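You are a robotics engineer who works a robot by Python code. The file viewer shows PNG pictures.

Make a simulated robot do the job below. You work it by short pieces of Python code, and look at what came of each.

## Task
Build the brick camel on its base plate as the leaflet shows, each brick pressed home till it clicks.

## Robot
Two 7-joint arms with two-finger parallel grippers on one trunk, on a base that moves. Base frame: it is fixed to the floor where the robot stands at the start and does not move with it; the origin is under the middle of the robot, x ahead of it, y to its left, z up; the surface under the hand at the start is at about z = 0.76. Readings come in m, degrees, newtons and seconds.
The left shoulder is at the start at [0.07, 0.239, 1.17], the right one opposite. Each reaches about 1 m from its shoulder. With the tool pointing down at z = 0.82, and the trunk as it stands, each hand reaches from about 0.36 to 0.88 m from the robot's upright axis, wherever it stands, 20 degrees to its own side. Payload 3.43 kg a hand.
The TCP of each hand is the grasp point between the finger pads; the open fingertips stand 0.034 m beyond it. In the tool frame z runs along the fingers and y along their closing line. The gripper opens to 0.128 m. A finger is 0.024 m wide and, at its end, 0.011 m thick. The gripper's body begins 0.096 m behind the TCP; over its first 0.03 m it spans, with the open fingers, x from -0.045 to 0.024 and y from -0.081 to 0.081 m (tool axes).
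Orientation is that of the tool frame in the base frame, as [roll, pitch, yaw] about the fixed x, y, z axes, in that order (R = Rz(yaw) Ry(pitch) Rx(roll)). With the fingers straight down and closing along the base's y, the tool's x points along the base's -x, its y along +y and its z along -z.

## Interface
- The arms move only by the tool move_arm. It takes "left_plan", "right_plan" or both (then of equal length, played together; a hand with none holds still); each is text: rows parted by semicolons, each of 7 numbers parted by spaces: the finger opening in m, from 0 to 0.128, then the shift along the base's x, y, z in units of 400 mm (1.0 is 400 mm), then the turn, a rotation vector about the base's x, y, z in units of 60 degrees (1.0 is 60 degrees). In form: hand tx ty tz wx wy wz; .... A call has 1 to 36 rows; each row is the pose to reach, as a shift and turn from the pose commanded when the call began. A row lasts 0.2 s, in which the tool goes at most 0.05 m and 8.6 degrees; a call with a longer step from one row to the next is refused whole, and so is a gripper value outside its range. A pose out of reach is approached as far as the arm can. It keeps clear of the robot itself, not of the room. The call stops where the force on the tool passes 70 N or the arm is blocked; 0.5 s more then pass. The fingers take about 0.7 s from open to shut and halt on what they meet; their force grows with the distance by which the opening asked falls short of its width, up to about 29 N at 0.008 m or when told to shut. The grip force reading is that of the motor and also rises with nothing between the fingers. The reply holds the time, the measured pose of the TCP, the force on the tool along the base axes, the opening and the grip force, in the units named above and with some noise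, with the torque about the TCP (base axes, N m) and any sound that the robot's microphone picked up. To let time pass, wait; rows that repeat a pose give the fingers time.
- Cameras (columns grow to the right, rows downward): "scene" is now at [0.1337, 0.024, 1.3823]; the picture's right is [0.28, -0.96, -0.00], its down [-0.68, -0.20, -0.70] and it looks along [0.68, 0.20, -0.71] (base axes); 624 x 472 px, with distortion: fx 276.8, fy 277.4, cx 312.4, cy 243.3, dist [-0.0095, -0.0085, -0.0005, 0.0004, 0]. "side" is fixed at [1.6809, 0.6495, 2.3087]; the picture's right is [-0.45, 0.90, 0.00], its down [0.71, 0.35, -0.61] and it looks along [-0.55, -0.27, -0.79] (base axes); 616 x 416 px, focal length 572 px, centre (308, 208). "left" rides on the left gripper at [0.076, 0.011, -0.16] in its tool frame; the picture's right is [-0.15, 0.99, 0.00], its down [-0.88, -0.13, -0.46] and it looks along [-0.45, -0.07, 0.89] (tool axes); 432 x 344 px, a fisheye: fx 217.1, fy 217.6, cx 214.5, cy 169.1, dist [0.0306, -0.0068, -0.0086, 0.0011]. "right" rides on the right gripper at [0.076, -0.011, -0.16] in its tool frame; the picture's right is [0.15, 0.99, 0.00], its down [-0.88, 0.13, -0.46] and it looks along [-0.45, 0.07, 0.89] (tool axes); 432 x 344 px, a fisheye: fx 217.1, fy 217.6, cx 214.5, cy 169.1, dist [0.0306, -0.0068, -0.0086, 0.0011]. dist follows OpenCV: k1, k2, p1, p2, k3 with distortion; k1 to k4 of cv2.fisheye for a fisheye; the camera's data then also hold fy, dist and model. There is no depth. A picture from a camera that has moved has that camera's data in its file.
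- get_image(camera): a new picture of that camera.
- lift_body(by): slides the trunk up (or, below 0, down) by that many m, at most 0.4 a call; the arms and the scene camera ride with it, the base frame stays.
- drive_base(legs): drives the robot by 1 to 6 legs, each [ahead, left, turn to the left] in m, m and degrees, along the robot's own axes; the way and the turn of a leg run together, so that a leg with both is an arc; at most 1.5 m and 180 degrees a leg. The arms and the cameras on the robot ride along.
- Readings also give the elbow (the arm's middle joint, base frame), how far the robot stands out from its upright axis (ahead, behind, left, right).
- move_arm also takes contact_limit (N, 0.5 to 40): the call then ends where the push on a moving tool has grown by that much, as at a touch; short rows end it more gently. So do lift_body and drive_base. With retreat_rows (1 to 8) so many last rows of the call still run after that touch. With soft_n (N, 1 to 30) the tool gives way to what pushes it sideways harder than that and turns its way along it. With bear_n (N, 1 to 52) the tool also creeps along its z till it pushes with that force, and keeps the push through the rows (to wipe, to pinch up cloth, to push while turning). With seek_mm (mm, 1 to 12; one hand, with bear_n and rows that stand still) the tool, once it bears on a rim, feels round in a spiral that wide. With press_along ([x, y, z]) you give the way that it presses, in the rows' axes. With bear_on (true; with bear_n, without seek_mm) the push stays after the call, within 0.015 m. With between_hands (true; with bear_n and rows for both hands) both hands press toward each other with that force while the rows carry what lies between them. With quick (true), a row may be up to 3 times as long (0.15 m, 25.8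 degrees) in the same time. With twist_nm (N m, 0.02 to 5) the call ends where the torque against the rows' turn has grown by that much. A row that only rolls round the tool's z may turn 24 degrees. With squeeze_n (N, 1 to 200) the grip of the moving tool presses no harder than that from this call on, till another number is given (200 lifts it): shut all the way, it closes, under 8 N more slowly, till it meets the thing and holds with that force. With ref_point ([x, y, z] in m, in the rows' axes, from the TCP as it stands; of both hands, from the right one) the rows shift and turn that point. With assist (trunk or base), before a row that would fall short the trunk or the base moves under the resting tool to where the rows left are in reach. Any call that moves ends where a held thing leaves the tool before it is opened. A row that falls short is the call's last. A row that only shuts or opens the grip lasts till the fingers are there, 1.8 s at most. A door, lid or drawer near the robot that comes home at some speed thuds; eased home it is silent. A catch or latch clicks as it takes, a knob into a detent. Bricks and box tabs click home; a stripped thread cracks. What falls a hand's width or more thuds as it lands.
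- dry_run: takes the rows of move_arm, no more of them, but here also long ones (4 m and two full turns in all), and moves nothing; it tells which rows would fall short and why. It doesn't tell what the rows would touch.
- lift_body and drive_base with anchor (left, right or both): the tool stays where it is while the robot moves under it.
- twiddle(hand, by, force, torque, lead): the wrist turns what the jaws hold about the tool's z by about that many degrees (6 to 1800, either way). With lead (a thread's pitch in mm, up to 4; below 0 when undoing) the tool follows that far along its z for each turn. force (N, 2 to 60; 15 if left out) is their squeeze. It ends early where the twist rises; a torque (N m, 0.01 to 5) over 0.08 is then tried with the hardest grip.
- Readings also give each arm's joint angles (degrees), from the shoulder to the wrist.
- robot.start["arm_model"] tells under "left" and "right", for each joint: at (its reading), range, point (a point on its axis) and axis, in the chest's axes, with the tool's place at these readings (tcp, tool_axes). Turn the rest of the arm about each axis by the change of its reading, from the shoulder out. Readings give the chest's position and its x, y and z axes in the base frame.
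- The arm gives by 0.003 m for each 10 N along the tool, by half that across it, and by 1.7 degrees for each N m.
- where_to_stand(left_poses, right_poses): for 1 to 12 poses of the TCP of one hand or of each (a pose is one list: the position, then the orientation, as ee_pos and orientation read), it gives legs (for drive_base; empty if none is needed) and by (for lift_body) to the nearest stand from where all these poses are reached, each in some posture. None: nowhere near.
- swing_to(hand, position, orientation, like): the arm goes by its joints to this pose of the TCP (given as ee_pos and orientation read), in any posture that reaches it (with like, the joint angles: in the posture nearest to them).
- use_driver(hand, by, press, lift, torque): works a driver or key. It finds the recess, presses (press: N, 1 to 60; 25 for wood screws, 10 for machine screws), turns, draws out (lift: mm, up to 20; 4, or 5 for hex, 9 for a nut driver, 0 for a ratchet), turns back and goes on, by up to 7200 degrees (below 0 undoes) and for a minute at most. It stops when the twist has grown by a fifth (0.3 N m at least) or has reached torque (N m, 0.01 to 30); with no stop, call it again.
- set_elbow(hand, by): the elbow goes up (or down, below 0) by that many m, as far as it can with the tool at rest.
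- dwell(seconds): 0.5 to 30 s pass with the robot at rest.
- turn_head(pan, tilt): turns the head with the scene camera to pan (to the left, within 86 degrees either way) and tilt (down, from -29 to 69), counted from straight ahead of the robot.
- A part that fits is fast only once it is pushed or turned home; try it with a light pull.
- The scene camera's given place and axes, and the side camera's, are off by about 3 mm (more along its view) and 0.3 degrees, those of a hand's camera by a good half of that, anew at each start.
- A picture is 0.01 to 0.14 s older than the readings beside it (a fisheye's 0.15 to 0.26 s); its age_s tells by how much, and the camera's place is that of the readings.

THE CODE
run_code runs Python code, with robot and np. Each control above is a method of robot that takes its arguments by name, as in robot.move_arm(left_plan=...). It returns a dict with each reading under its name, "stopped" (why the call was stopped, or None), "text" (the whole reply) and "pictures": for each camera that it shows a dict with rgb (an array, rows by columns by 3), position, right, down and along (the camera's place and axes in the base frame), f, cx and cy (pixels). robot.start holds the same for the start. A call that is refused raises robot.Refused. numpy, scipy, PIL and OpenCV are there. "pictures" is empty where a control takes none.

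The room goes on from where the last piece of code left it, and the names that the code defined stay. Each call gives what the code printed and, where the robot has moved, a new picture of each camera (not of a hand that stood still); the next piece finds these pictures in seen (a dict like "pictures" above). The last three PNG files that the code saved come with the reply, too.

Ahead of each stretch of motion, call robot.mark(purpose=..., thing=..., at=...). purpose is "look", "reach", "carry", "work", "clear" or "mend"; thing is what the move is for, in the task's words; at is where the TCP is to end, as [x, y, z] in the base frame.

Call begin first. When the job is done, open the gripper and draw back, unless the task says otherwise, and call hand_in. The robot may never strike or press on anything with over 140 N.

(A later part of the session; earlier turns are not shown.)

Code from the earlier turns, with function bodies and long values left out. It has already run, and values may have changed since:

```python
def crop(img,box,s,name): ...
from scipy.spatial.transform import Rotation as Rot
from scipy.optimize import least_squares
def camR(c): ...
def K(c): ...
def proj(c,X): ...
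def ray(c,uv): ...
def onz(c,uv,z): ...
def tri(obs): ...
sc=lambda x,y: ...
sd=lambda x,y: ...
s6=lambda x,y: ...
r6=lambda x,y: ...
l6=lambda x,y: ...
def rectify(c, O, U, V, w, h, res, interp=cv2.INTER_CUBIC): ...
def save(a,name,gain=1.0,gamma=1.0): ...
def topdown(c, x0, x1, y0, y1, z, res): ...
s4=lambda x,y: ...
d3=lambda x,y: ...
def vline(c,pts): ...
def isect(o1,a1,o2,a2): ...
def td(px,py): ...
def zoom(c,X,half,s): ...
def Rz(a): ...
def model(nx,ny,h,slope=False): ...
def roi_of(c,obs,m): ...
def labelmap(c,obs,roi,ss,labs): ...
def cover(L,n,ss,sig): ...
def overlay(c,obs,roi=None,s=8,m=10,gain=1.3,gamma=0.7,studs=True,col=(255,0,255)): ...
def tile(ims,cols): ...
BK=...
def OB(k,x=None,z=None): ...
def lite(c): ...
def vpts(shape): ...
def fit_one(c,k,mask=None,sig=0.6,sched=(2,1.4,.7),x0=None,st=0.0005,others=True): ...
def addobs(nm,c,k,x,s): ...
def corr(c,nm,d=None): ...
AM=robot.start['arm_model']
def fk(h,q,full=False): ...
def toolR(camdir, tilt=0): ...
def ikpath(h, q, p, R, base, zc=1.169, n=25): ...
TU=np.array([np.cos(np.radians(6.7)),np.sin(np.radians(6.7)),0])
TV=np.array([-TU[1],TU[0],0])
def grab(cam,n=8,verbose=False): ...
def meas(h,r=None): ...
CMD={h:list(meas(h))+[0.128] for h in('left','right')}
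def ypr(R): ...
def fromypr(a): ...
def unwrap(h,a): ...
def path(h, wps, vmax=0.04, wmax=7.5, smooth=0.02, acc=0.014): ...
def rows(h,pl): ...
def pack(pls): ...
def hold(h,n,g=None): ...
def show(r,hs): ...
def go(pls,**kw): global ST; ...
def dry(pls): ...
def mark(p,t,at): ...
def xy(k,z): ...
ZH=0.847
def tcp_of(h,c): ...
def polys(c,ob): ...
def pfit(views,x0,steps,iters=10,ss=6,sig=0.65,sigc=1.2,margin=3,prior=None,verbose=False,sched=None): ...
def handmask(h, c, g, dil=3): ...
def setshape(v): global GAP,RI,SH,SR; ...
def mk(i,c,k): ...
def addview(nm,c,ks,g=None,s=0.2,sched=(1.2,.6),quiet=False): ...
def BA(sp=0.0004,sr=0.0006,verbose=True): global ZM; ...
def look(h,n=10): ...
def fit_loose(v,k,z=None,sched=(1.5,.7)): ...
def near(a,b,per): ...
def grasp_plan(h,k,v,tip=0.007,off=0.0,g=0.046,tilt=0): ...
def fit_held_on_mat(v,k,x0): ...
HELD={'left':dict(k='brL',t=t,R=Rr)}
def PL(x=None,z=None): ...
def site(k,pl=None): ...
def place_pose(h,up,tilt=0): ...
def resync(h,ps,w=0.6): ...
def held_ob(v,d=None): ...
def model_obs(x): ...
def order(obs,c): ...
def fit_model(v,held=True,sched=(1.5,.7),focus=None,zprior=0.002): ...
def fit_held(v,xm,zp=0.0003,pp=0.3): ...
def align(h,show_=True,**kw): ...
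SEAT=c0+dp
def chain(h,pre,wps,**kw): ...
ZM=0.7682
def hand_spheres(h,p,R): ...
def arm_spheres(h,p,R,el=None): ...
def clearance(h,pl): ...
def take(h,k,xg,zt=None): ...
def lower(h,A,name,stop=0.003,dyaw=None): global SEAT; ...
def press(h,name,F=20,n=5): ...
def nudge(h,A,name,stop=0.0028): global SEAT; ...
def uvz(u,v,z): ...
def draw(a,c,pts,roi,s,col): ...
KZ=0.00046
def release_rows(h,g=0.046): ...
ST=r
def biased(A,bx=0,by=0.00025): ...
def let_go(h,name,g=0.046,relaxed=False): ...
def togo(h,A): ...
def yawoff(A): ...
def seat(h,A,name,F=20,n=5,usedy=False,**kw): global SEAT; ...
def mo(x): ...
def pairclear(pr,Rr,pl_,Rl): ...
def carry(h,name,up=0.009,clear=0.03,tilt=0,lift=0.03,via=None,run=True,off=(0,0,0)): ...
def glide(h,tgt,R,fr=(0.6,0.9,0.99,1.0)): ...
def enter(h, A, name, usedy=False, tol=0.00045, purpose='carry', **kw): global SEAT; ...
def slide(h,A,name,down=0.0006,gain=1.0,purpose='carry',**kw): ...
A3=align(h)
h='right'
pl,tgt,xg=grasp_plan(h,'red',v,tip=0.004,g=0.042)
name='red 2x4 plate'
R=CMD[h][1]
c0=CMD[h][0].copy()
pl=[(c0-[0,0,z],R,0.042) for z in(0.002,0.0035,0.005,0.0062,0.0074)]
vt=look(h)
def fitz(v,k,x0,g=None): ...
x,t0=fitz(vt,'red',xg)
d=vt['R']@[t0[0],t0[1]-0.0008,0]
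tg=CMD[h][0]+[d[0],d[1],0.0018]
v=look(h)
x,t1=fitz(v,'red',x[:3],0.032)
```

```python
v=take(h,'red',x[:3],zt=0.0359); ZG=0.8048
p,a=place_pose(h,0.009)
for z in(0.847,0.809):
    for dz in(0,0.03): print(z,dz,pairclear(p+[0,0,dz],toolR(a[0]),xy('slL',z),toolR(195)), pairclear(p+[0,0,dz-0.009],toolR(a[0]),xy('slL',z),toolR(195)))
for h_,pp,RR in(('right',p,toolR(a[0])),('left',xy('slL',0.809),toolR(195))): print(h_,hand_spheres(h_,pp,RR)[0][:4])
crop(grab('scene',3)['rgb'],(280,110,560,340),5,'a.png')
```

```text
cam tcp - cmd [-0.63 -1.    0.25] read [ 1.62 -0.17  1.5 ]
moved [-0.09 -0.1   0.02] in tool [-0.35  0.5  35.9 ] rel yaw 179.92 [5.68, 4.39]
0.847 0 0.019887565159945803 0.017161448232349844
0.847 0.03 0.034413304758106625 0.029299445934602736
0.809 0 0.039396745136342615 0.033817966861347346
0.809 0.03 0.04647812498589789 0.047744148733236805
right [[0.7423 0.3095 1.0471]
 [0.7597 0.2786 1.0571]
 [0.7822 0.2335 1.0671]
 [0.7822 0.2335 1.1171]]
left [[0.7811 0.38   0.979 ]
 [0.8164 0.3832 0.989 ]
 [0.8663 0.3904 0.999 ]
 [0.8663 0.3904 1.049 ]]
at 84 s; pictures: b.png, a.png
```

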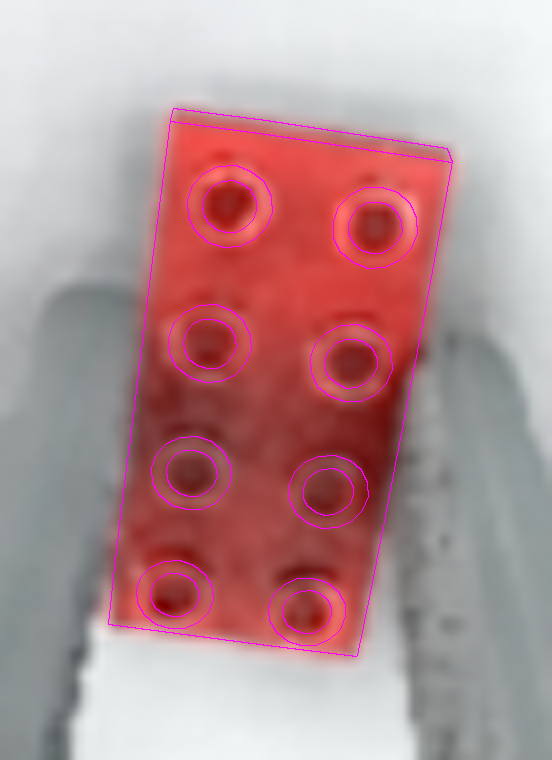

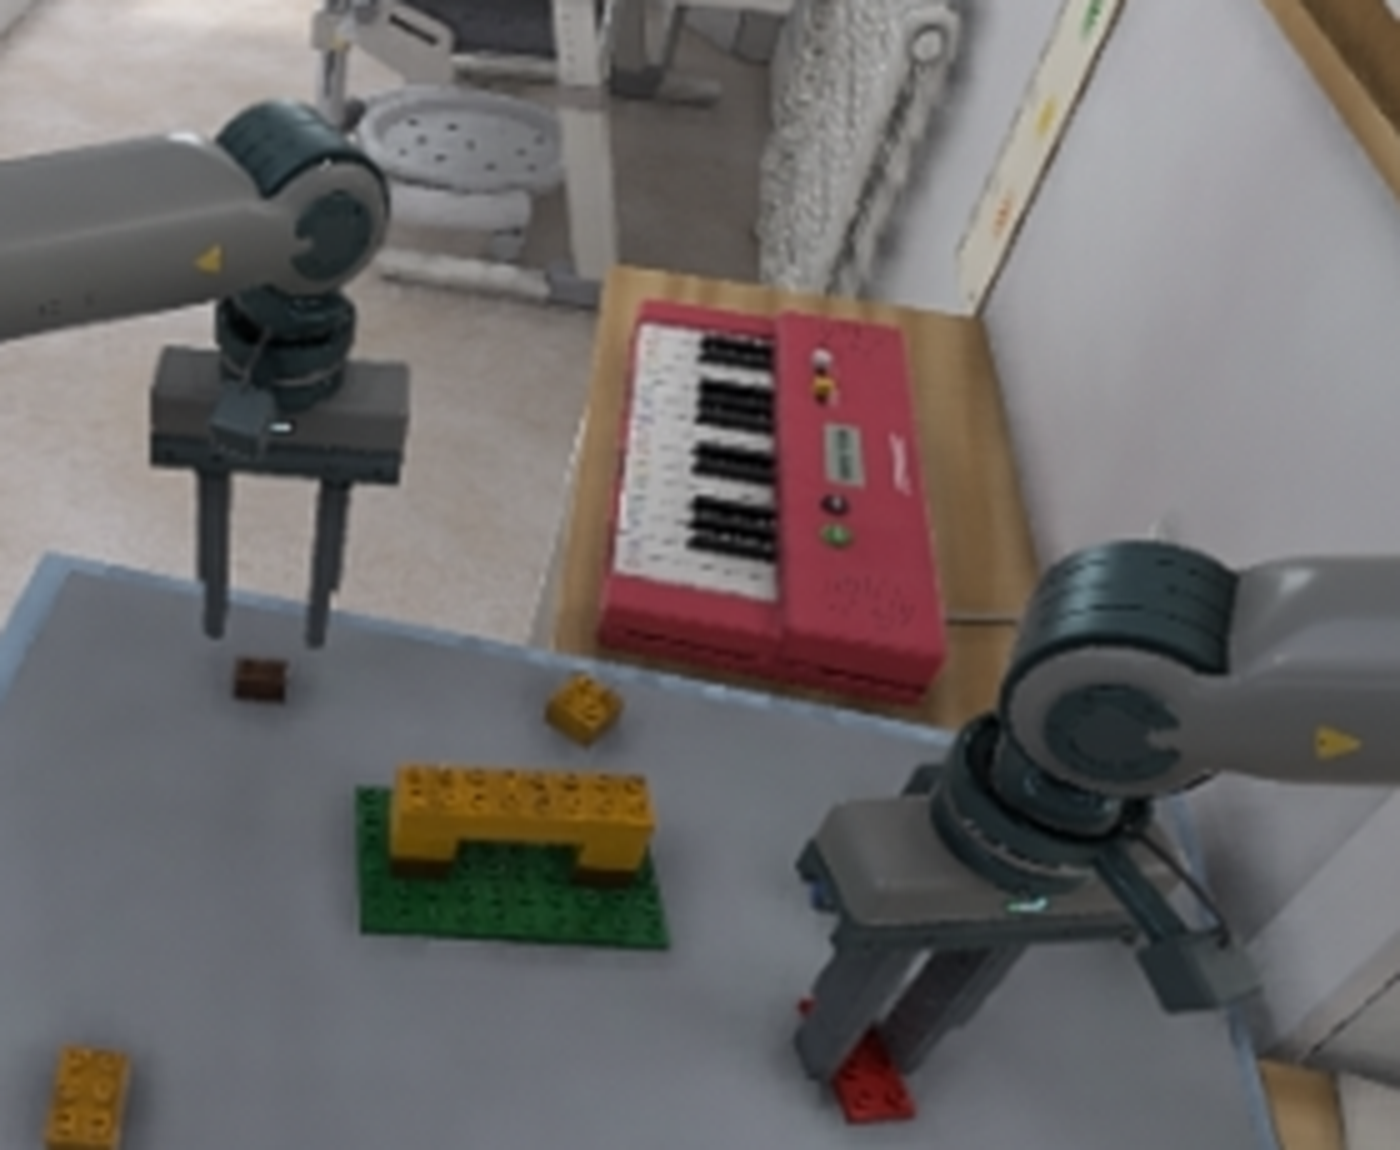

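```python
ZGS={'right':ZG}
h='left'; v=look(h); resync(h,[v['p'],meas(h)[0]],0.5); xm=fit_model(v,held=False)
pl,tgt,xg=grasp_plan(h,'slL',v,tip=0.0042,off=0.002)
mark('reach','brown slope brick (back of the hump)',tgt)
r=go({h:pl+[(pl[-1][0],pl[-1][1],0.0)]})
v=take(h,'slL',xg); HELD[h]['t'][2]-=0.0007; ZGS[h]=(meas(h)[0][2]+v['p'][2]+CMD[h][0][2])/3
BK['plate'][1:4]=[0.7884,0.2190,-70.35]
h='right'; name='red 2x4 plate'; c0=CMD[h][0]
pl=carry(h,name,clear=0.022,via=[(np.array([0.752,0.10,0.885]),(165,0,0),None)]); A=align(h)
```

```text
resync [ 0.3062 -0.1147  0.5753]
plate [-0.44 -0.55  0.53  0.13] [0.01 0.02 0.02 0.01] [7.0, 2.31]
fit slL [-0.15 -1.59  0.61] [3.22, 0.64]
shift [ -2.1605  -1.0465 -41.1753] turn 0.40710732005229033
left p [0.8629 0.39   0.8085] ypr [195.7  -0.3  -0. ] err mm [-1.5  0.8  2.1] F [0.5, -0.7, 0.0] T [-0.01, -0.01, 0.0] open 0.0306 grip 28.8 
   q [77.2, 22.5, -86.0, 73.0, -101.0, 85.5, -120.6] elbow uvz [0.659 0.526 1.08 ]
t 85.2 stopped None chest z 1.1671 ["left joints allow a turn about the tool's z of: [50.0, -300.0]"]
cam tcp - cmd [-0.27  1.72  1.06] read [-1.51  0.78  2.1 ]
moved [0.94 2.09 0.35] in tool [-3.06 -0.85 38.97] rel yaw 179.72 [3.6, 0.81]
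clearance to other arm 0.039, wall 0.094, leaflet 0.094
right p [0.7834 0.2367 0.8776] ypr [109.7   0.1  -0.1] err mm [1.  2.5 0.5] F [-0.2, -0.7, 0.0] T [0.01, -0.01, 0.02] open 0.0306 grip 28.5 
   q [103.0, 11.8, -117.0, 91.3, -77.1, 66.1, -29.1] elbow uvz [ 0.683 -0.145  1.247]
t 89.6 stopped None chest z 1.1656 ["right joints allow a turn about the tool's z of: [220.0, -140.0]"]
cam tcp - cmd [-0.91  1.24 -0.12] ypr [109.79  -0.01  -0.02]
plate [-1.58 -0.65 -0.24 -0.02] [0.02 0.02 0.05 0.01] [7.42, 2.97]
held [ 0.07  0.1  -0.01  0.23 -0.  ] [0.03 0.03 0.03 0.07 0.03] [6.37, 3.43]
to go (plate axes) mm [ 1.63 -1.37 -9.13] yaw -0.0 tool yaw off -0.15
at 90 s; pictures: scene, right, left, side, b.png, a.png
```

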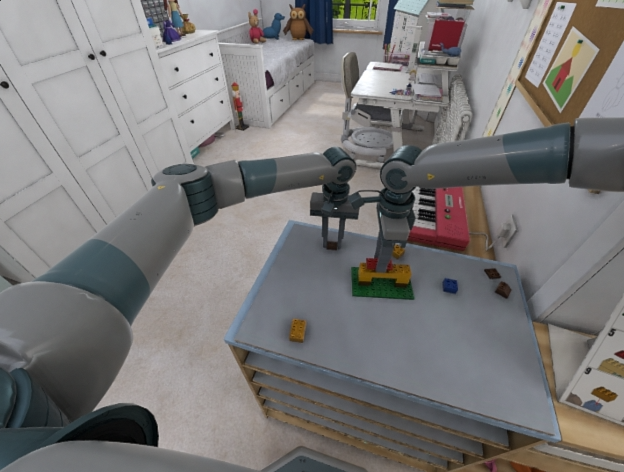

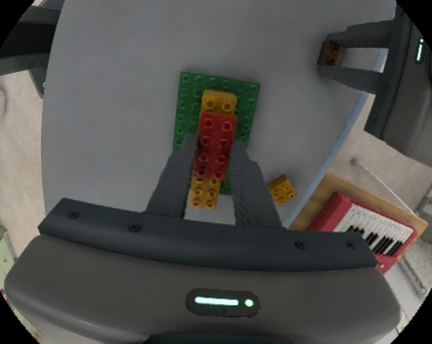

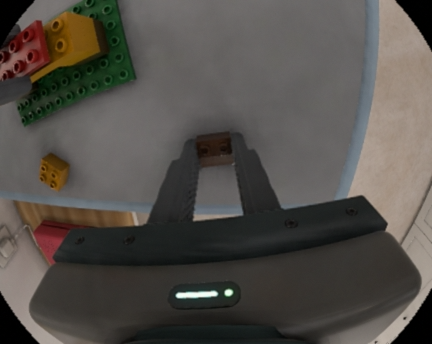

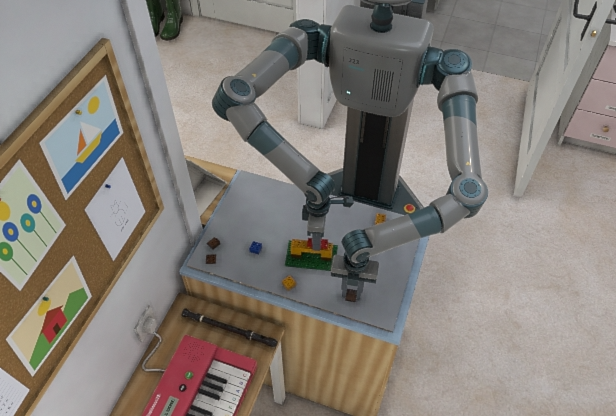

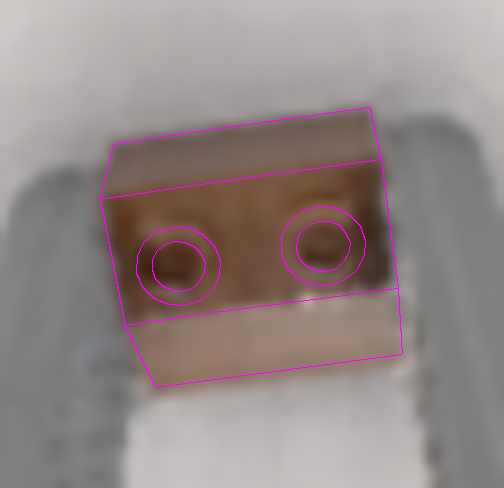

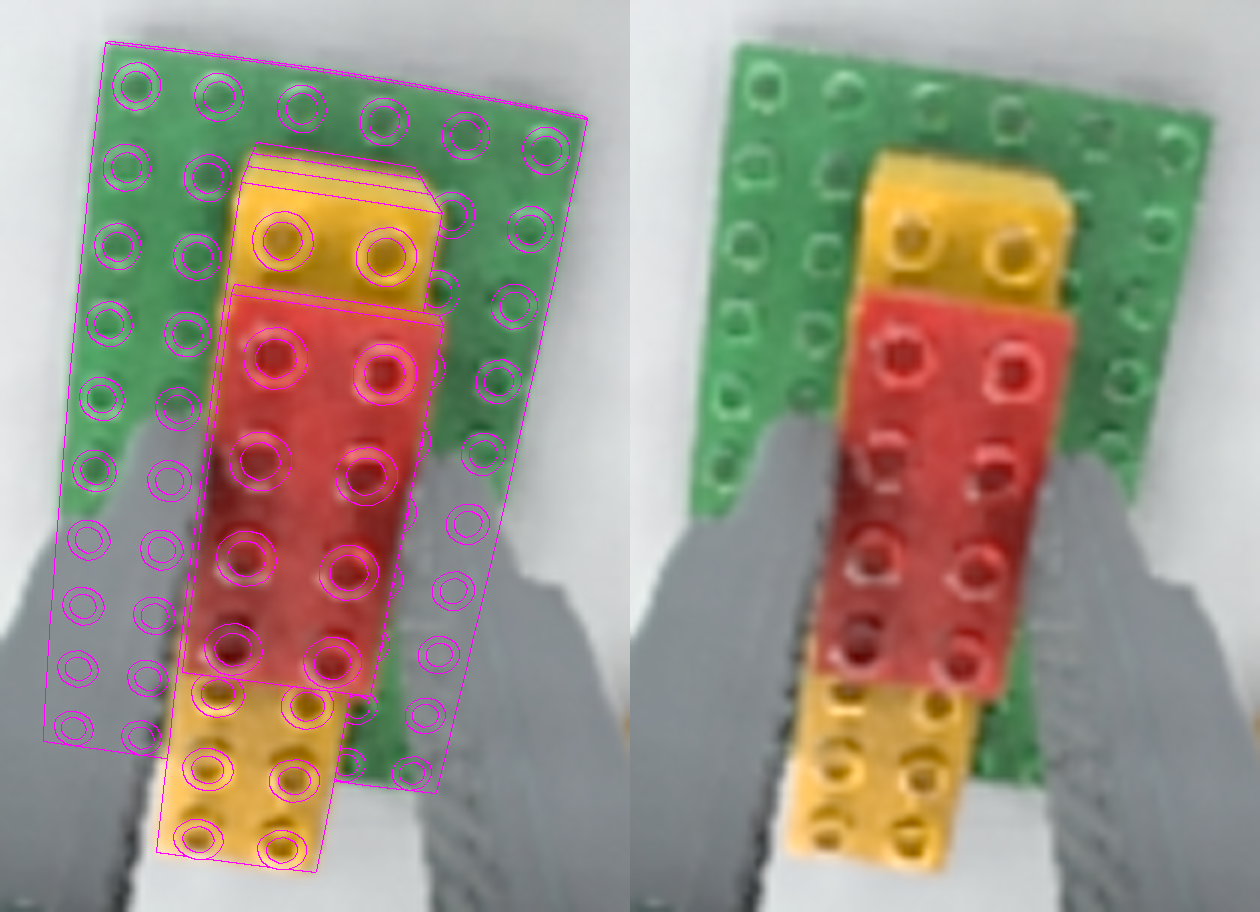

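```python
def land(h,A,name,F=20,n=5,zland=0.0025,tol=0.0005,**kw):
    global SEAT
    dp=togo(h,A); c0=CMD[h][0]; SEAT=c0+dp; dy=yawoff(A); R=Rz(dy*0.8 if abs(dy)>0.25 else 0)@CMD[h][1]
    z0=-dp[2]; lat=np.array([dp[0],dp[1],0])
    pl=[(c0+lat*f+[0,0,z-z0],R,0.0) for f,z in((0.7,z0-0.0007),(1,max(z0-0.002,0.006)),(1,0.0048),(1,0.0035),(1,zland+0.0002),(1,zland))]
    mark('carry',name,pl[-1][0]); go({h:pl}); A=align(h,show_=False,**kw)
    for it in range(3):
        off=np.linalg.norm(togo(h,A)[:2]); Fz=ST[h+'_contact_force'][2]; print('>> off %.2f up %.2f Fz %.1f'%(off*1000,-A['dp'][2]*1000,Fz))
        if off<tol: ok=press(h,name,F,n); print('click',ok); return ok,align(h,**kw)
        if it==2 or off>0.003: break
        A=slide(h,A,name,down=0.0004 if Fz<2.5 else -KZ*(Fz-2.5),**kw)
    return False,A
ok,A=land(h,A,name,F=28,n=6)
```

```text
right p [0.7841 0.2333 0.872 ] ypr [109.7   0.    0. ] err mm [2.1 0.9 1.5] F [-0.3, 0.1, 1.0] T [0.04, -0.04, 0.0] open 0.0306 grip 29.2 
   q [102.5, 12.0, -117.3, 91.4, -77.6, 65.6, -29.0] elbow uvz [ 0.681 -0.149  1.244]
t 91.3 stopped None chest z 1.1656 ["right joints allow a turn about the tool's z of: [220.0, -140.0]"]
cam tcp - cmd [-0.86 -0.24  1.63] ypr [109.79   0.07   0.01]
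plate [-1.47 -1.73  1.88  0.03] [0.02 0.02 0.05 0.01] [7.51, 2.98]
held [ 0.04  0.04 -0.03  0.2  -0.02] [0.03 0.03 0.03 0.07 0.03] [6.51, 3.49]
to go (plate axes) mm [-0.33 -0.09 -2.14] yaw -0.0 tool yaw off -0.11
>> off 0.50 up 2.14 Fz 1.0
right p [0.7841 0.2333 0.872 ] ypr [109.7   0.    0. ] err mm [2.  0.4 1.9] F [0.3, 1.2, 0.7] T [0.05, 0.0, -0.02] open 0.0306 grip 29.0 
   q [102.5, 12.0, -117.3, 91.4, -77.6, 65.6, -29.1] elbow uvz [ 0.681 -0.149  1.244]
t 92.0 stopped None chest z 1.1656 ["right joints allow a turn about the tool's z of: [220.0, -140.0]"]
cam tcp - cmd [-0.97 -0.75  2.03] ypr [109.79   0.08   0.02]
plate [-1.5  -1.61  2.07  0.09] [0.02 0.02 0.05 0.01] [7.4, 2.9]
held [-0.02  0.12 -0.02  0.07 -0.01] [0.03 0.03 0.03 0.07 0.03] [6.67, 3.7]
to go (plate axes) mm [-0.54 -0.16 -1.95] yaw -0.06 tool yaw off -0.05
>> off 0.66 up 1.95 Fz 0.7
right p [0.7829 0.234  0.8717] ypr [109.7   0.1  -0.1] err mm [0.9 0.4 2. ] F [0.5, 0.4, 1.4] T [0.0, 0.0, 0.0] open 0.0306 grip 29.2 
   q [102.4, 11.9, -117.3, 91.3, -77.7, 65.6, -29.0] elbow uvz [ 0.681 -0.144  1.241]
t 92.7 stopped None chest z 1.1657 ["right joints allow a turn about the tool's z of: [220.0, -140.0]"]
cam tcp - cmd [-0.42  0.65 -0.34] ypr [109.83   0.17  -0.05]
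plate [-0.86  0.34 -0.62  0.19] [0.02 0.02 0.05 0.01] [7.62, 2.89]
held [ 0.01  0.05 -0.03  0.26 -0.02] [0.03 0.03 0.03 0.07 0.03] [6.73, 3.97]
to go (plate axes) mm [-0.43 -0.07 -1.88] yaw 0.18 tool yaw off 0.01
>> off 0.60 up 1.88 Fz 1.4
at 93 s; pictures: scene, right, side
```

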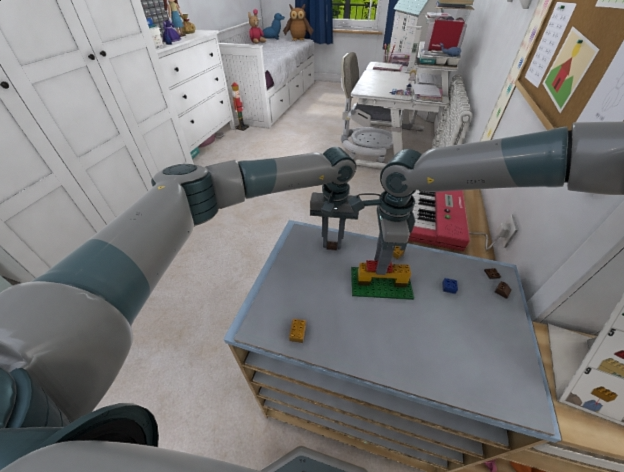

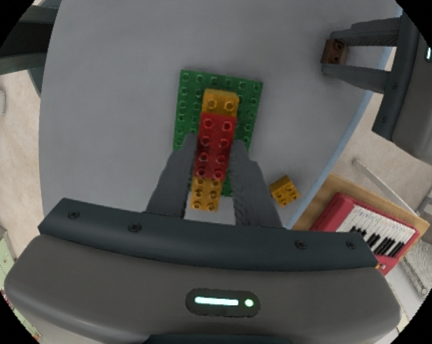

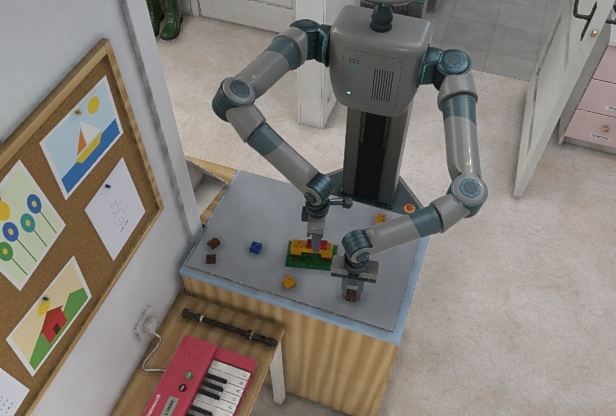

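```python
print('click',press(h,name,F=28,n=6)); A3=align(h)
```

```text
right p [0.7834 0.2329 0.8676] ypr [109.7   0.1  -0.2] err mm [ 1.4 -0.7 -2.1] F [-1.5, -4.7, 27.5] T [-0.12, 0.06, 0.0] open 0.0306 grip 29.0 
   q [101.8, 11.7, -117.4, 90.7, -78.1, 65.5, -29.2] elbow uvz [ 0.68  -0.145  1.234]
t 94.1 stopped None chest z 1.1661 ["right joints allow a turn about the tool's z of: [210.0, -140.0]", 'heard: click']
click True
cam tcp - cmd [-0.87  0.84 -2.55] ypr [109.75   0.06  -0.22]
plate [-1.39  0.74  0.82  0.05] [0.01 0.02 0.05 0.01] [7.85, 3.14]
held [ 0.02  0.04 -0.01  0.41 -0.01] [0.03 0.03 0.03 0.07 0.03] [6.58, 3.41]
to go (plate axes) mm [-0.56 -0.14  1.78] yaw 0.28 tool yaw off -0.05
at 94 s; pictures: scene, right, side, a.png
```

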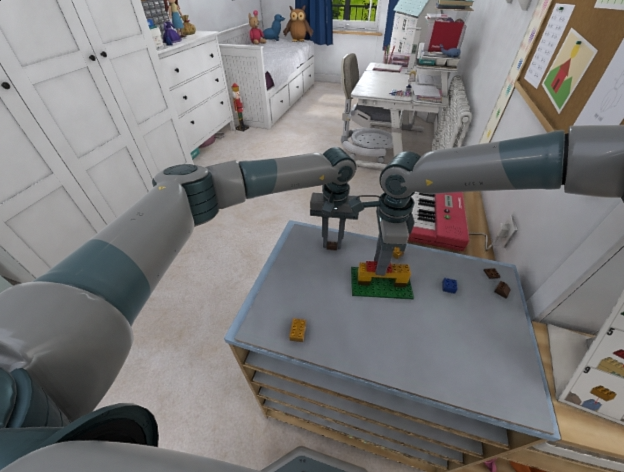

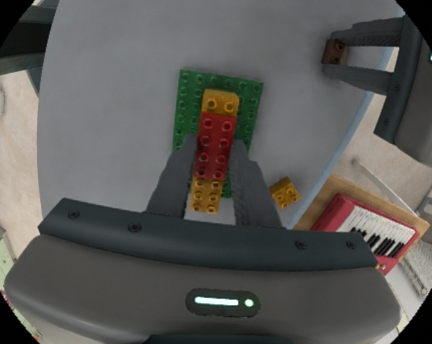

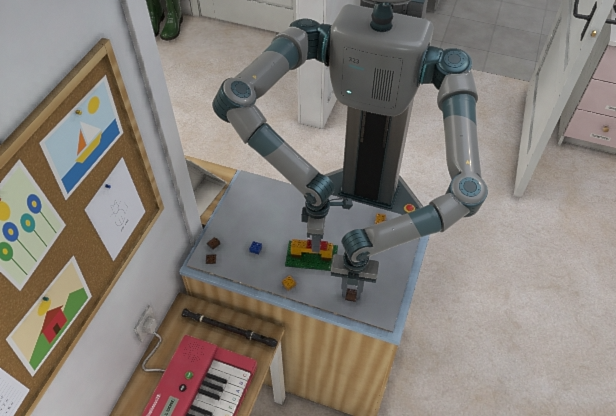

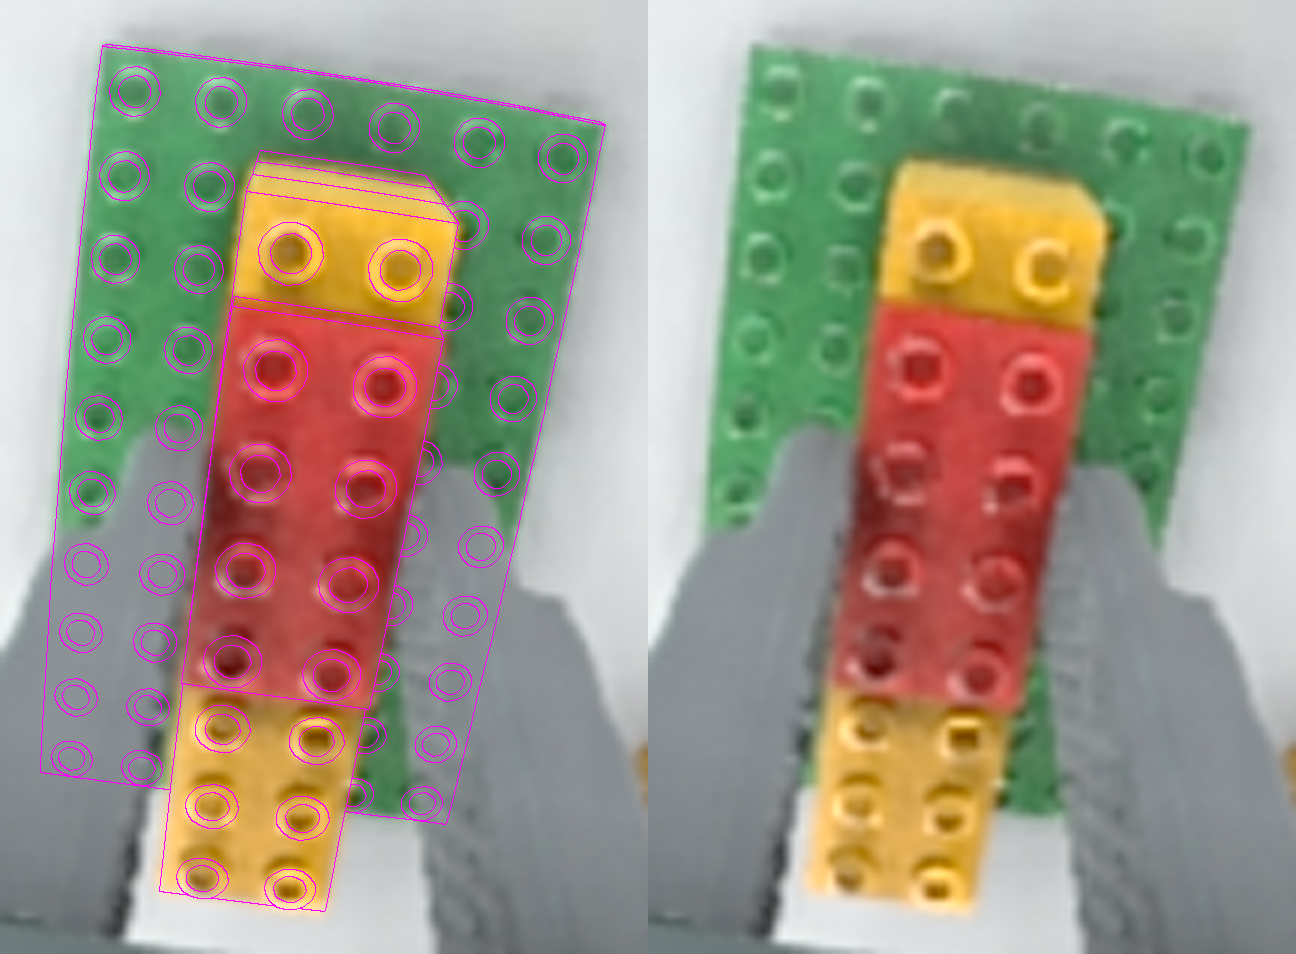

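```python
BK['plate'][1:4]=[0.7880,0.2195,-70.3]
BK['slR'][1:4]=[0.8868,-0.0870,-108.8]
q0=[98.8,35.5,-125.3,82.7,-77.9,61.3,-32.5]
def wallclear(p,R,q):
    qq,e,P_=ikpath('right',q,p,R,(0.1745,0.174,6.85),n=8); el=P_[3]; w=P_[5]
    # forearm axis to the casing corner and to the leaflet's top corner; body corners to casing and wall
    F=np.array([P_[4]+(w-P_[4])*t for t in np.linspace(0,1,30)]); u=F@TU; v=F@TV
    dc=np.hypot(np.maximum(0.812-u,0),v+0.253).min(); dl=np.linalg.norm(F-uvz(0.756,-0.26,1.03),axis=1).min()
    B=np.array([p+R@[x,y,z] for x in(-0.045,0.024) for y in np.linspace(-0.081,0.081,17) for z in(-0.096,-0.16)]); u=B@TU; v=B@TV
    db=np.where(u<0.882,v+0.253,np.minimum(v+0.27,np.hypot(u-0.882,np.maximum(v+0.253,0)))).min()
    return 'forearm axis-casing %.3f leaflet %.3f body %.3f'%(dc,dl,db),qq.round(0),np.array([el@TU,el@TV,el[2]]).round(3)
print('yR (done)',wallclear(np.array([0.8842,-0.0352,0.8106]),toolR(81.3),q0))
for tl in(10,14,18):
    R=toolR(71.2,tl); p=xy('slR',0.774)-0.034*R[:,2]; print('slR',tl,wallclear(p,R,q0))
for cd,tl in((118.5,0),(118.5,10),(28.5,0)):
    R=toolR(cd,tl); p=xy('plB',0.770)-0.034*R[:,2]; print('plB',cd,tl,wallclear(p,R,q0))
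```

```text
yR (done) ('forearm axis-casing 0.044 leaflet 0.097 body 0.064', array([  98.,   35., -125.,   82.,  -78.,   61.,  -33.]), array([ 0.63 , -0.313,  1.203]))
slR 10 ('forearm axis-casing 0.037 leaflet 0.100 body 0.026', array([  99.,   33., -130.,   77.,  -78.,   68.,  -25.]), array([ 0.638, -0.299,  1.207]))
slR 14 ('forearm axis-casing 0.045 leaflet 0.108 body 0.034', array([  98.,   30., -131.,   75.,  -78.,   70.,  -25.]), array([ 0.648, -0.281,  1.206]))
slR 18 ('forearm axis-casing 0.054 leaflet 0.117 body 0.043', array([  98.,   27., -132.,   73.,  -78.,   73.,  -24.]), array([ 0.657, -0.263,  1.204]))
plB 118.5 0 ('forearm axis-casing 0.016 leaflet 0.090 body 0.012', array([  93.,   33., -120.,   66.,  -75.,   65.,  -82.]), array([ 0.642, -0.295,  1.173]))
plB 118.5 10 ('forearm axis-casing 0.045 leaflet 0.106 body 0.033', array([  96.,   30., -126.,   72.,  -84.,   64.,  -70.]), array([ 0.651, -0.278,  1.192]))
plB 28.5 0 ('forearm axis-casing 0.019 leaflet 0.100 body 0.009', array([  96.,   31., -127.,   66.,  -70.,   62.,    7.]), array([ 0.647, -0.286,  1.189]))
at 94 s; pictures: none, as the robot has not moved
```

```python
def ikq3(p,R,q3,zc=1.168,base=(0.1745,0.174,6.85),q=None):
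    C=Rz(base[2]); o=np.array([base[0],base[1],zc])+C@[0.0065,0,0]; pp=C.T@(p-o); RR=C.T@R
    def f(q):
        a,b=fk('right',q); return np.r_[(a-pp)*100,Rot.from_matrix(RR@b.T).as_rotvec()*30,(q[2]-q3)*0.1]
    lo,hi=np.array(AM['right']['range']).T
    s=least_squares(f,q or [100,30,-125,75,-78,62,-40],bounds=(lo,hi)); return s.x,fk('right',s.x,True)[2]@C.T+o,s.cost
def rep(p,R,q3,**kw):
    q,P_,c=ikq3(p,R,q3,**kw); F=np.array([P_[4]+(P_[5]-P_[4])*t for t in np.linspace(0,1,30)]); u=F@TU; v=F@TV
    print('  q3',q3,'axis-casing %.3f'%np.hypot(np.maximum(0.812-u,0),v+0.253).min(),q.round(0),np.array([P_[3]@TU,P_[3]@TV,P_[3][2]]).round(3),round(c,3))
for nm,R,p in(('slR14',toolR(71.2,14),xy('slR',0.774)),('slR18',toolR(71.2,18),xy('slR',0.774)),('plB0',toolR(118.5,0),xy('plB',0.770)),('plB6',toolR(118.5,6),xy('plB',0.770)),('plB10',toolR(118.5,10),xy('plB',0.770))):
    print(nm)
    for q3 in(-120,-135,-146): rep(p-0.034*R[:,2],R,q3)
    print(' trunk +0.15'); rep(p-0.034*R[:,2],R,-135,zc=1.318); rep(p-0.034*R[:,2],R,-146,zc=1.318)
```

```text
slR14
  q3 -120 axis-casing 0.041 [  94.   33. -120.   75.  -85.   77.  -24.] [ 0.641 -0.298  1.177] 0.0
  q3 -135 axis-casing 0.048 [ 100.   29. -135.   75.  -75.   68.  -25.] [ 0.651 -0.272  1.217] 0.0
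  q3 -146 axis-casing 0.059 [ 105.   24. -146.   75.  -65.   61.  -28.] [ 0.658 -0.246  1.244] 0.0
 trunk +0.15
  q3 -135 axis-casing 0.060 [  84.   23. -135.   61.  -77.   59.  -28.] [ 0.665 -0.236  1.256] 0.0
  q3 -146 axis-casing 0.070 [  88.   20. -146.   61.  -66.   53.  -31.] [ 0.675 -0.214  1.275] 0.0
slR18
  q3 -120 axis-casing 0.048 [  93.   31. -120.   73.  -86.   80.  -23.] [ 0.649 -0.282  1.173] 0.0
  q3 -135 axis-casing 0.057 [ 100.   26. -135.   73.  -75.   71.  -25.] [ 0.659 -0.256  1.212] 0.0
  q3 -146 axis-casing 0.069 [ 104.   22. -146.   73.  -66.   64.  -27.] [ 0.665 -0.229  1.238] 0.0
 trunk +0.15
  q3 -135 axis-casing 0.072 [  83.   21. -135.   58.  -77.   63.  -28.] [ 0.669 -0.218  1.249] 0.0
  q3 -146 axis-casing 0.083 [  86.   17. -146.   58.  -67.   57.  -30.] [ 0.678 -0.197  1.267] 0.0
plB0
  q3 -120 axis-casing 0.016 [  93.   33. -120.   66.  -75.   65.  -82.] [ 0.642 -0.295  1.172] 0.0
  q3 -135 axis-casing 0.024 [  99.   29. -135.   66.  -63.   58.  -85.] [ 0.652 -0.273  1.207] 0.0
  q3 -146 axis-casing 0.034 [ 103.   25. -146.   66.  -52.   52.  -90.] [ 0.659 -0.25   1.23 ] 0.0
 trunk +0.15
  q3 -135 axis-casing 0.041 [  82.   23. -135.   50.  -60.   50.  -92.] [ 0.664 -0.232  1.243] 0.0
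  q3 -146 axis-casing 0.050 [  85.   20. -146.   50.  -48.   46.  -96.] [ 0.672 -0.214  1.258] 0.0
plB6
  q3 -120 axis-casing 0.032 [  93.   32. -120.   70.  -83.   66.  -75.] [ 0.644 -0.291  1.175] 0.0
  q3 -135 axis-casing 0.040 [ 100.   28. -135.   70.  -72.   58.  -77.] [ 0.654 -0.267  1.212] 0.0
  q3 -146 axis-casing 0.051 [ 103.   24. -146.   70.  -61.   51.  -80.] [ 0.661 -0.242  1.237] 0.0
 trunk +0.15
  q3 -135 axis-casing 0.055 [  83.   22. -135.   55.  -71.   49.  -82.] [ 0.666 -0.228  1.25 ] 0.0
  q3 -146 axis-casing 0.065 [  86.   19. -146.   55.  -60.   44.  -85.] [ 0.675 -0.208  1.266] 0.0
plB10
  q3 -120 axis-casing 0.042 [  93.   32. -120.   72.  -88.   67.  -70.] [ 0.647 -0.287  1.175] 0.0
  q3 -135 axis-casing 0.051 [ 100.   27. -135.   72.  -77.   58.  -71.] [ 0.656 -0.262  1.214] 0.0
  q3 -146 axis-casing 0.062 [ 104.   23. -146.   72.  -67.   52.  -74.] [ 0.663 -0.236  1.24 ] 0.0
 trunk +0.15
  q3 -135 axis-casing 0.065 [  84.   22. -135.   57.  -78.   50.  -75.] [ 0.668 -0.224  1.251] 0.0
  q3 -146 axis-casing 0.075 [  87.   18. -146.   57.  -68.   44.  -77.] [ 0.677 -0.203  1.269] 0.0
at 94 s; pictures: none, as the robot has not moved
```

```python
def rep2(p,R,q3,du,dv,dz):
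    b=np.array([0.1745,0.174,0])+du*TU+dv*TV
    q,P_,c=ikq3(p,R,q3,zc=1.168+dz,base=(b[0],b[1],6.85)); F=np.array([P_[4]+(P_[5]-P_[4])*t for t in np.linspace(0,1,30)]); u=F@TU; v=F@TV
    return '%.3f j4 %2.0f j2 %2.0f%s'%(np.hypot(np.maximum(0.813-u,0),v+0.256).min(),q[3],q[1],' X' if c>1e-3 else '')
for du,dv,dz in((0,0,0),(0,0,0.15),(0,0,0.2),(0,0,0.24),(0,0.1,0),(0,0.1,0.1),(0,0.15,0.1),(0,0.2,0),(-0.05,0,0.1),(-0.04,0.1,0.1)):
    out=[]
    for cd,tl,k in((71.2,14,'slR'),(118.5,0,'plB'),(118.5,5,'plB')):
        R=toolR(cd,tl); out.append(rep2(xy(k,0.771)-0.034*R[:,2],R,-132,du,dv,dz))
    print((du,dv,dz),' | '.join(out))
```

```text
(0, 0, 0) 0.049 j4 75 j2 30 | 0.025 j4 66 j2 30 | 0.038 j4 70 j2 29
(0, 0, 0.15) 0.062 j4 60 j2 24 | 0.042 j4 50 j2 24 | 0.054 j4 54 j2 23
(0, 0, 0.2) 0.073 j4 52 j2 21 | 0.056 j4 40 j2 20 | 0.066 j4 45 j2 20
(0, 0, 0.24) 0.086 j4 43 j2 18 | 0.074 j4 26 j2 15 | 0.082 j4 34 j2 16
(0, 0.1, 0) 0.077 j4 71 j2 37 | 0.054 j4 60 j2 36 | 0.067 j4 64 j2 36
(0, 0.1, 0.1) 0.084 j4 62 j2 34 | 0.065 j4 50 j2 32 | 0.076 j4 55 j2 32
(0, 0.15, 0.1) 0.100 j4 58 j2 36 | 0.083 j4 43 j2 33 | 0.093 j4 50 j2 34
(0, 0.2, 0) 0.106 j4 62 j2 43 | 0.087 j4 46 j2 39 | 0.099 j4 54 j2 40
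(-0.05, 0, 0.1) 0.084 j4 49 j2 20 | 0.066 j4 34 j2 18 | 0.077 j4 41 j2 18
(-0.04, 0.1, 0.1) 0.104 j4 48 j2 28 | 0.087 j4 28 j2 23 | 0.099 j4 37 j2 25
at 94 s; pictures: none, as the robot has not moved
```

```python
h='right'; let_go(h,name); c0=CMD[h][0]
tg=np.array([0.872,-0.005,0.872]); pl=path(h,[(c0+[0,0,0.025],None,None),(c0*0.45+tg*0.55+[0,0,0.03],(95,2,0),0.044),(tg,(80,5,0),0.044)]); clearance(h,pl)
mark('reach','brown slope brick (front of the hump)',tg); r=go({h:pl})
h='left'; name='brown slope brick (back of the hump)'; ZG=ZGS[h]
pl=carry(h,name,clear=0.022,via=[(np.array([0.828,0.335,0.89]),(238,0,0),None)]); A=align(h)
```

```text
right p [0.7832 0.2334 0.8679] ypr [109.7   0.1  -0.2] err mm [ 1.2 -0.2  0.9] F [-0.2, -0.3, -0.2] T [-0.01, 0.01, 0.0] open 0.0457 grip 0.1 
   q [102.1, 11.9, -117.3, 91.3, -78.2, 65.5, -28.7] elbow uvz [ 0.684 -0.147  1.24 ]
t 95.0 stopped None chest z 1.1643 ["right joints allow a turn about the tool's z of: [220.0, -140.0]"]
clearance to other arm 0.041, wall 0.040, leaflet 0.111
right p [ 0.8732 -0.0033  0.8706] ypr [80.1  5.  -0.2] err mm [ 1.2  1.7 -1.4] F [-0.4, 0.1, 0.5] T [-0.03, -0.01, 0.01] open 0.0437 grip 0.1 
   q [104.6, 32.1, -124.1, 86.4, -77.4, 69.6, -25.0] elbow uvz [ 0.637 -0.291  1.243]
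t 98.2 stopped None chest z 1.166 ["right joints allow a turn about the tool's z of: [200.0, -140.0]"]
clearance to other arm 0.043, wall 0.289, leaflet 0.301
left p [0.7769 0.2463 0.888 ] ypr [289.8   0.1  -0.1] err mm [-0.5 -0.2  2.1] F [0.1, 0.8, -0.6] T [-0.01, 0.01, 0.02] open 0.0302 grip 28.3 
   q [79.2, 14.7, -80.5, 91.4, -100.5, 96.9, -1.7] elbow uvz [0.677 0.468 1.093]
t 102.4 stopped None chest z 1.166 ["left joints allow a turn about the tool's z of: [170.0, -180.0]"]
cam tcp - cmd [ 0.77 -1.19  1.43] ypr [289.91   0.02  -0.09]
plate [ 1.35 -0.12 -0.14 -0.09] [0.01 0.01 0.05 0.01] [6.28, 2.51]
held [ 0.47 -0.33 -0.01  0.9  -0.02] [0.04 0.05 0.03 0.17 0.03] [5.31, 1.19]
to go (plate axes) mm [ -1.28   0.7  -10.59] yaw 0.32 tool yaw off -0.3
at 102 s; pictures: scene, right, left, side, a.png
```

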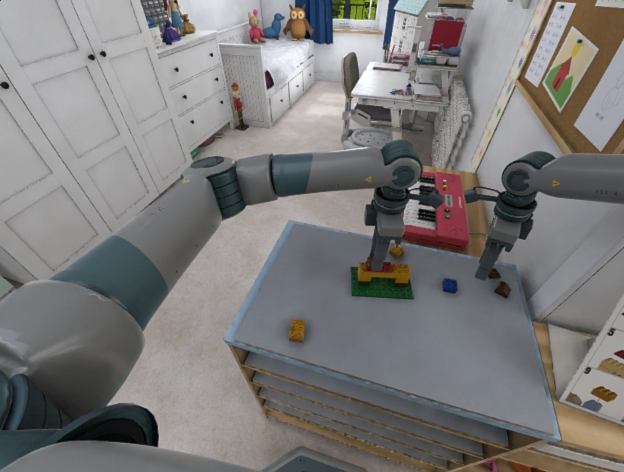

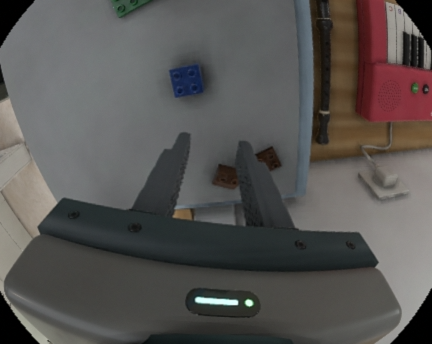

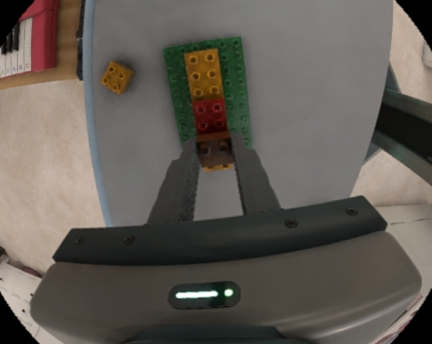

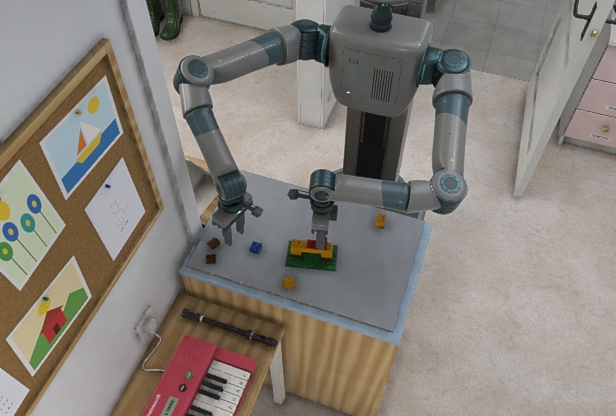

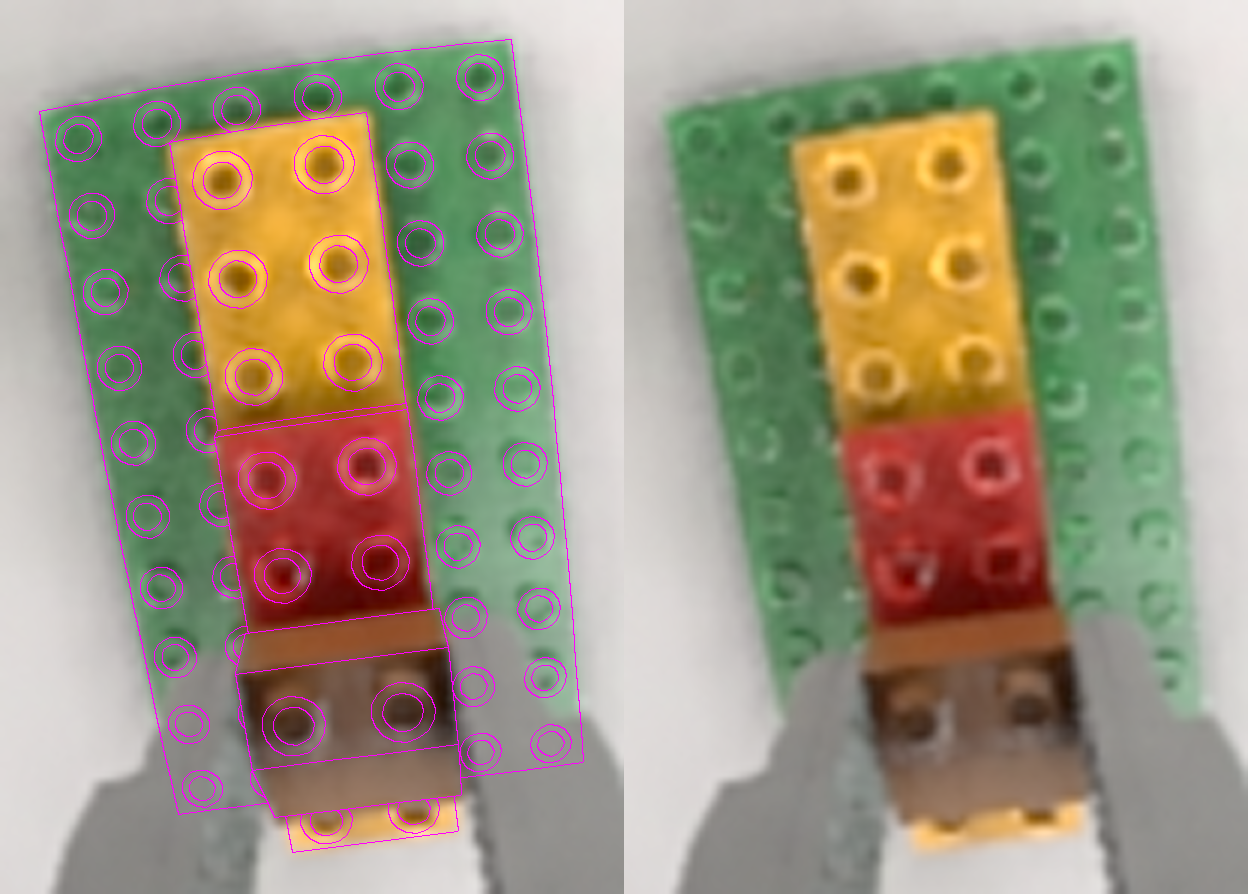

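```python
def land(h,A,name,F=20,n=5,zland=0.0024,tol=0.0005,**kw):
    global SEAT
    dp=togo(h,A); c0=CMD[h][0]; SEAT=c0+dp; dy=yawoff(A); R=Rz(dy*0.8 if abs(dy)>0.25 else 0)@CMD[h][1]
    z0=-dp[2]; lat=np.array([dp[0],dp[1],0])
    pl=[(c0+lat*f+[0,0,z-z0],R,0.0) for f,z in((0.7,z0-0.0007),(1,max(z0-0.0025,0.006)),(1,0.0048),(1,0.0035),(1,zland+0.0002),(1,zland))]
    mark('carry',name,pl[-1][0]); go({h:pl}); A=align(h,show_=False,**kw)
    for it in range(2):
        off=np.linalg.norm(togo(h,A)[:2]); Fz=ST[h+'_contact_force'][2]; up=-A['dp'][2]; print('>> off %.2f up %.2f Fz %.1f'%(off*1000,up*1000,Fz))
        if off<tol or (up<0.0026 and Fz<2.2 and off<0.0009): ok=press(h,name,F,n); print('click',ok); return ok,align(h,**kw)
        if it==1 or off>0.003: break
        A=slide(h,A,name,down=0.0005 if Fz<2.5 else -KZ*(Fz-2.5),**kw)
    return False,A
ok,A=land(h,A,name)
```

```text
left p [0.7786 0.248  0.8805] ypr [289.8   0.   -0.1] err mm [ 0.7 -0.2  2.8] F [0.0, 0.0, 4.4] T [-0.02, -0.02, -0.03] open 0.0302 grip 28.9 
   q [78.8, 15.0, -80.7, 91.3, -101.0, 96.3, -2.1] elbow uvz [0.679 0.468 1.089]
t 103.8 stopped None chest z 1.1659 ["left joints allow a turn about the tool's z of: [170.0, -180.0]"]
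cam tcp - cmd [ 1.12 -1.05  3.57] ypr [289.76  -0.11  -0.  ]
plate [ 1.9  -0.38  1.07 -0.11] [0.01 0.01 0.04 0.01] [6.21, 2.65]
held [ 0.46 -0.17 -0.01  0.56 -0.02] [0.04 0.06 0.03 0.18 0.03] [5.0, 1.19]
to go (plate axes) mm [ 0.58 -0.2  -3.31] yaw 0.11 tool yaw off -0.17
>> off 0.41 up 3.31 Fz 4.4
left p [0.7773 0.2488 0.8791] ypr [289.6  -0.2  -0.1] err mm [-0.6  0.6  1.4] F [-3.1, -0.7, 20.4] T [0.07, 0.18, -0.02] open 0.0302 grip 29.7 
   q [78.4, 15.0, -80.9, 91.0, -101.3, 95.9, -2.7] elbow uvz [0.677 0.472 1.085]
t 105.1 stopped None chest z 1.1665 ["left joints allow a turn about the tool's z of: [170.0, -180.0]", 'heard: click']
click True
cam tcp - cmd [ 0.48 -1.19 -1.37] ypr [289.5   -0.22  -0.03]
plate [ 1.41 -0.52 -0.46 -0.14] [0.01 0.01 0.04 0.01] [6.37, 2.72]
held [ 0.59 -0.58 -0.01  1.32 -0.01] [0.04 0.06 0.03 0.2  0.03] [4.86, 1.14]
to go (plate axes) mm [ 0.42 -0.44  0.1 ] yaw 1.1 tool yaw off 0.06
at 105 s; pictures: scene, left, side, a.png
```

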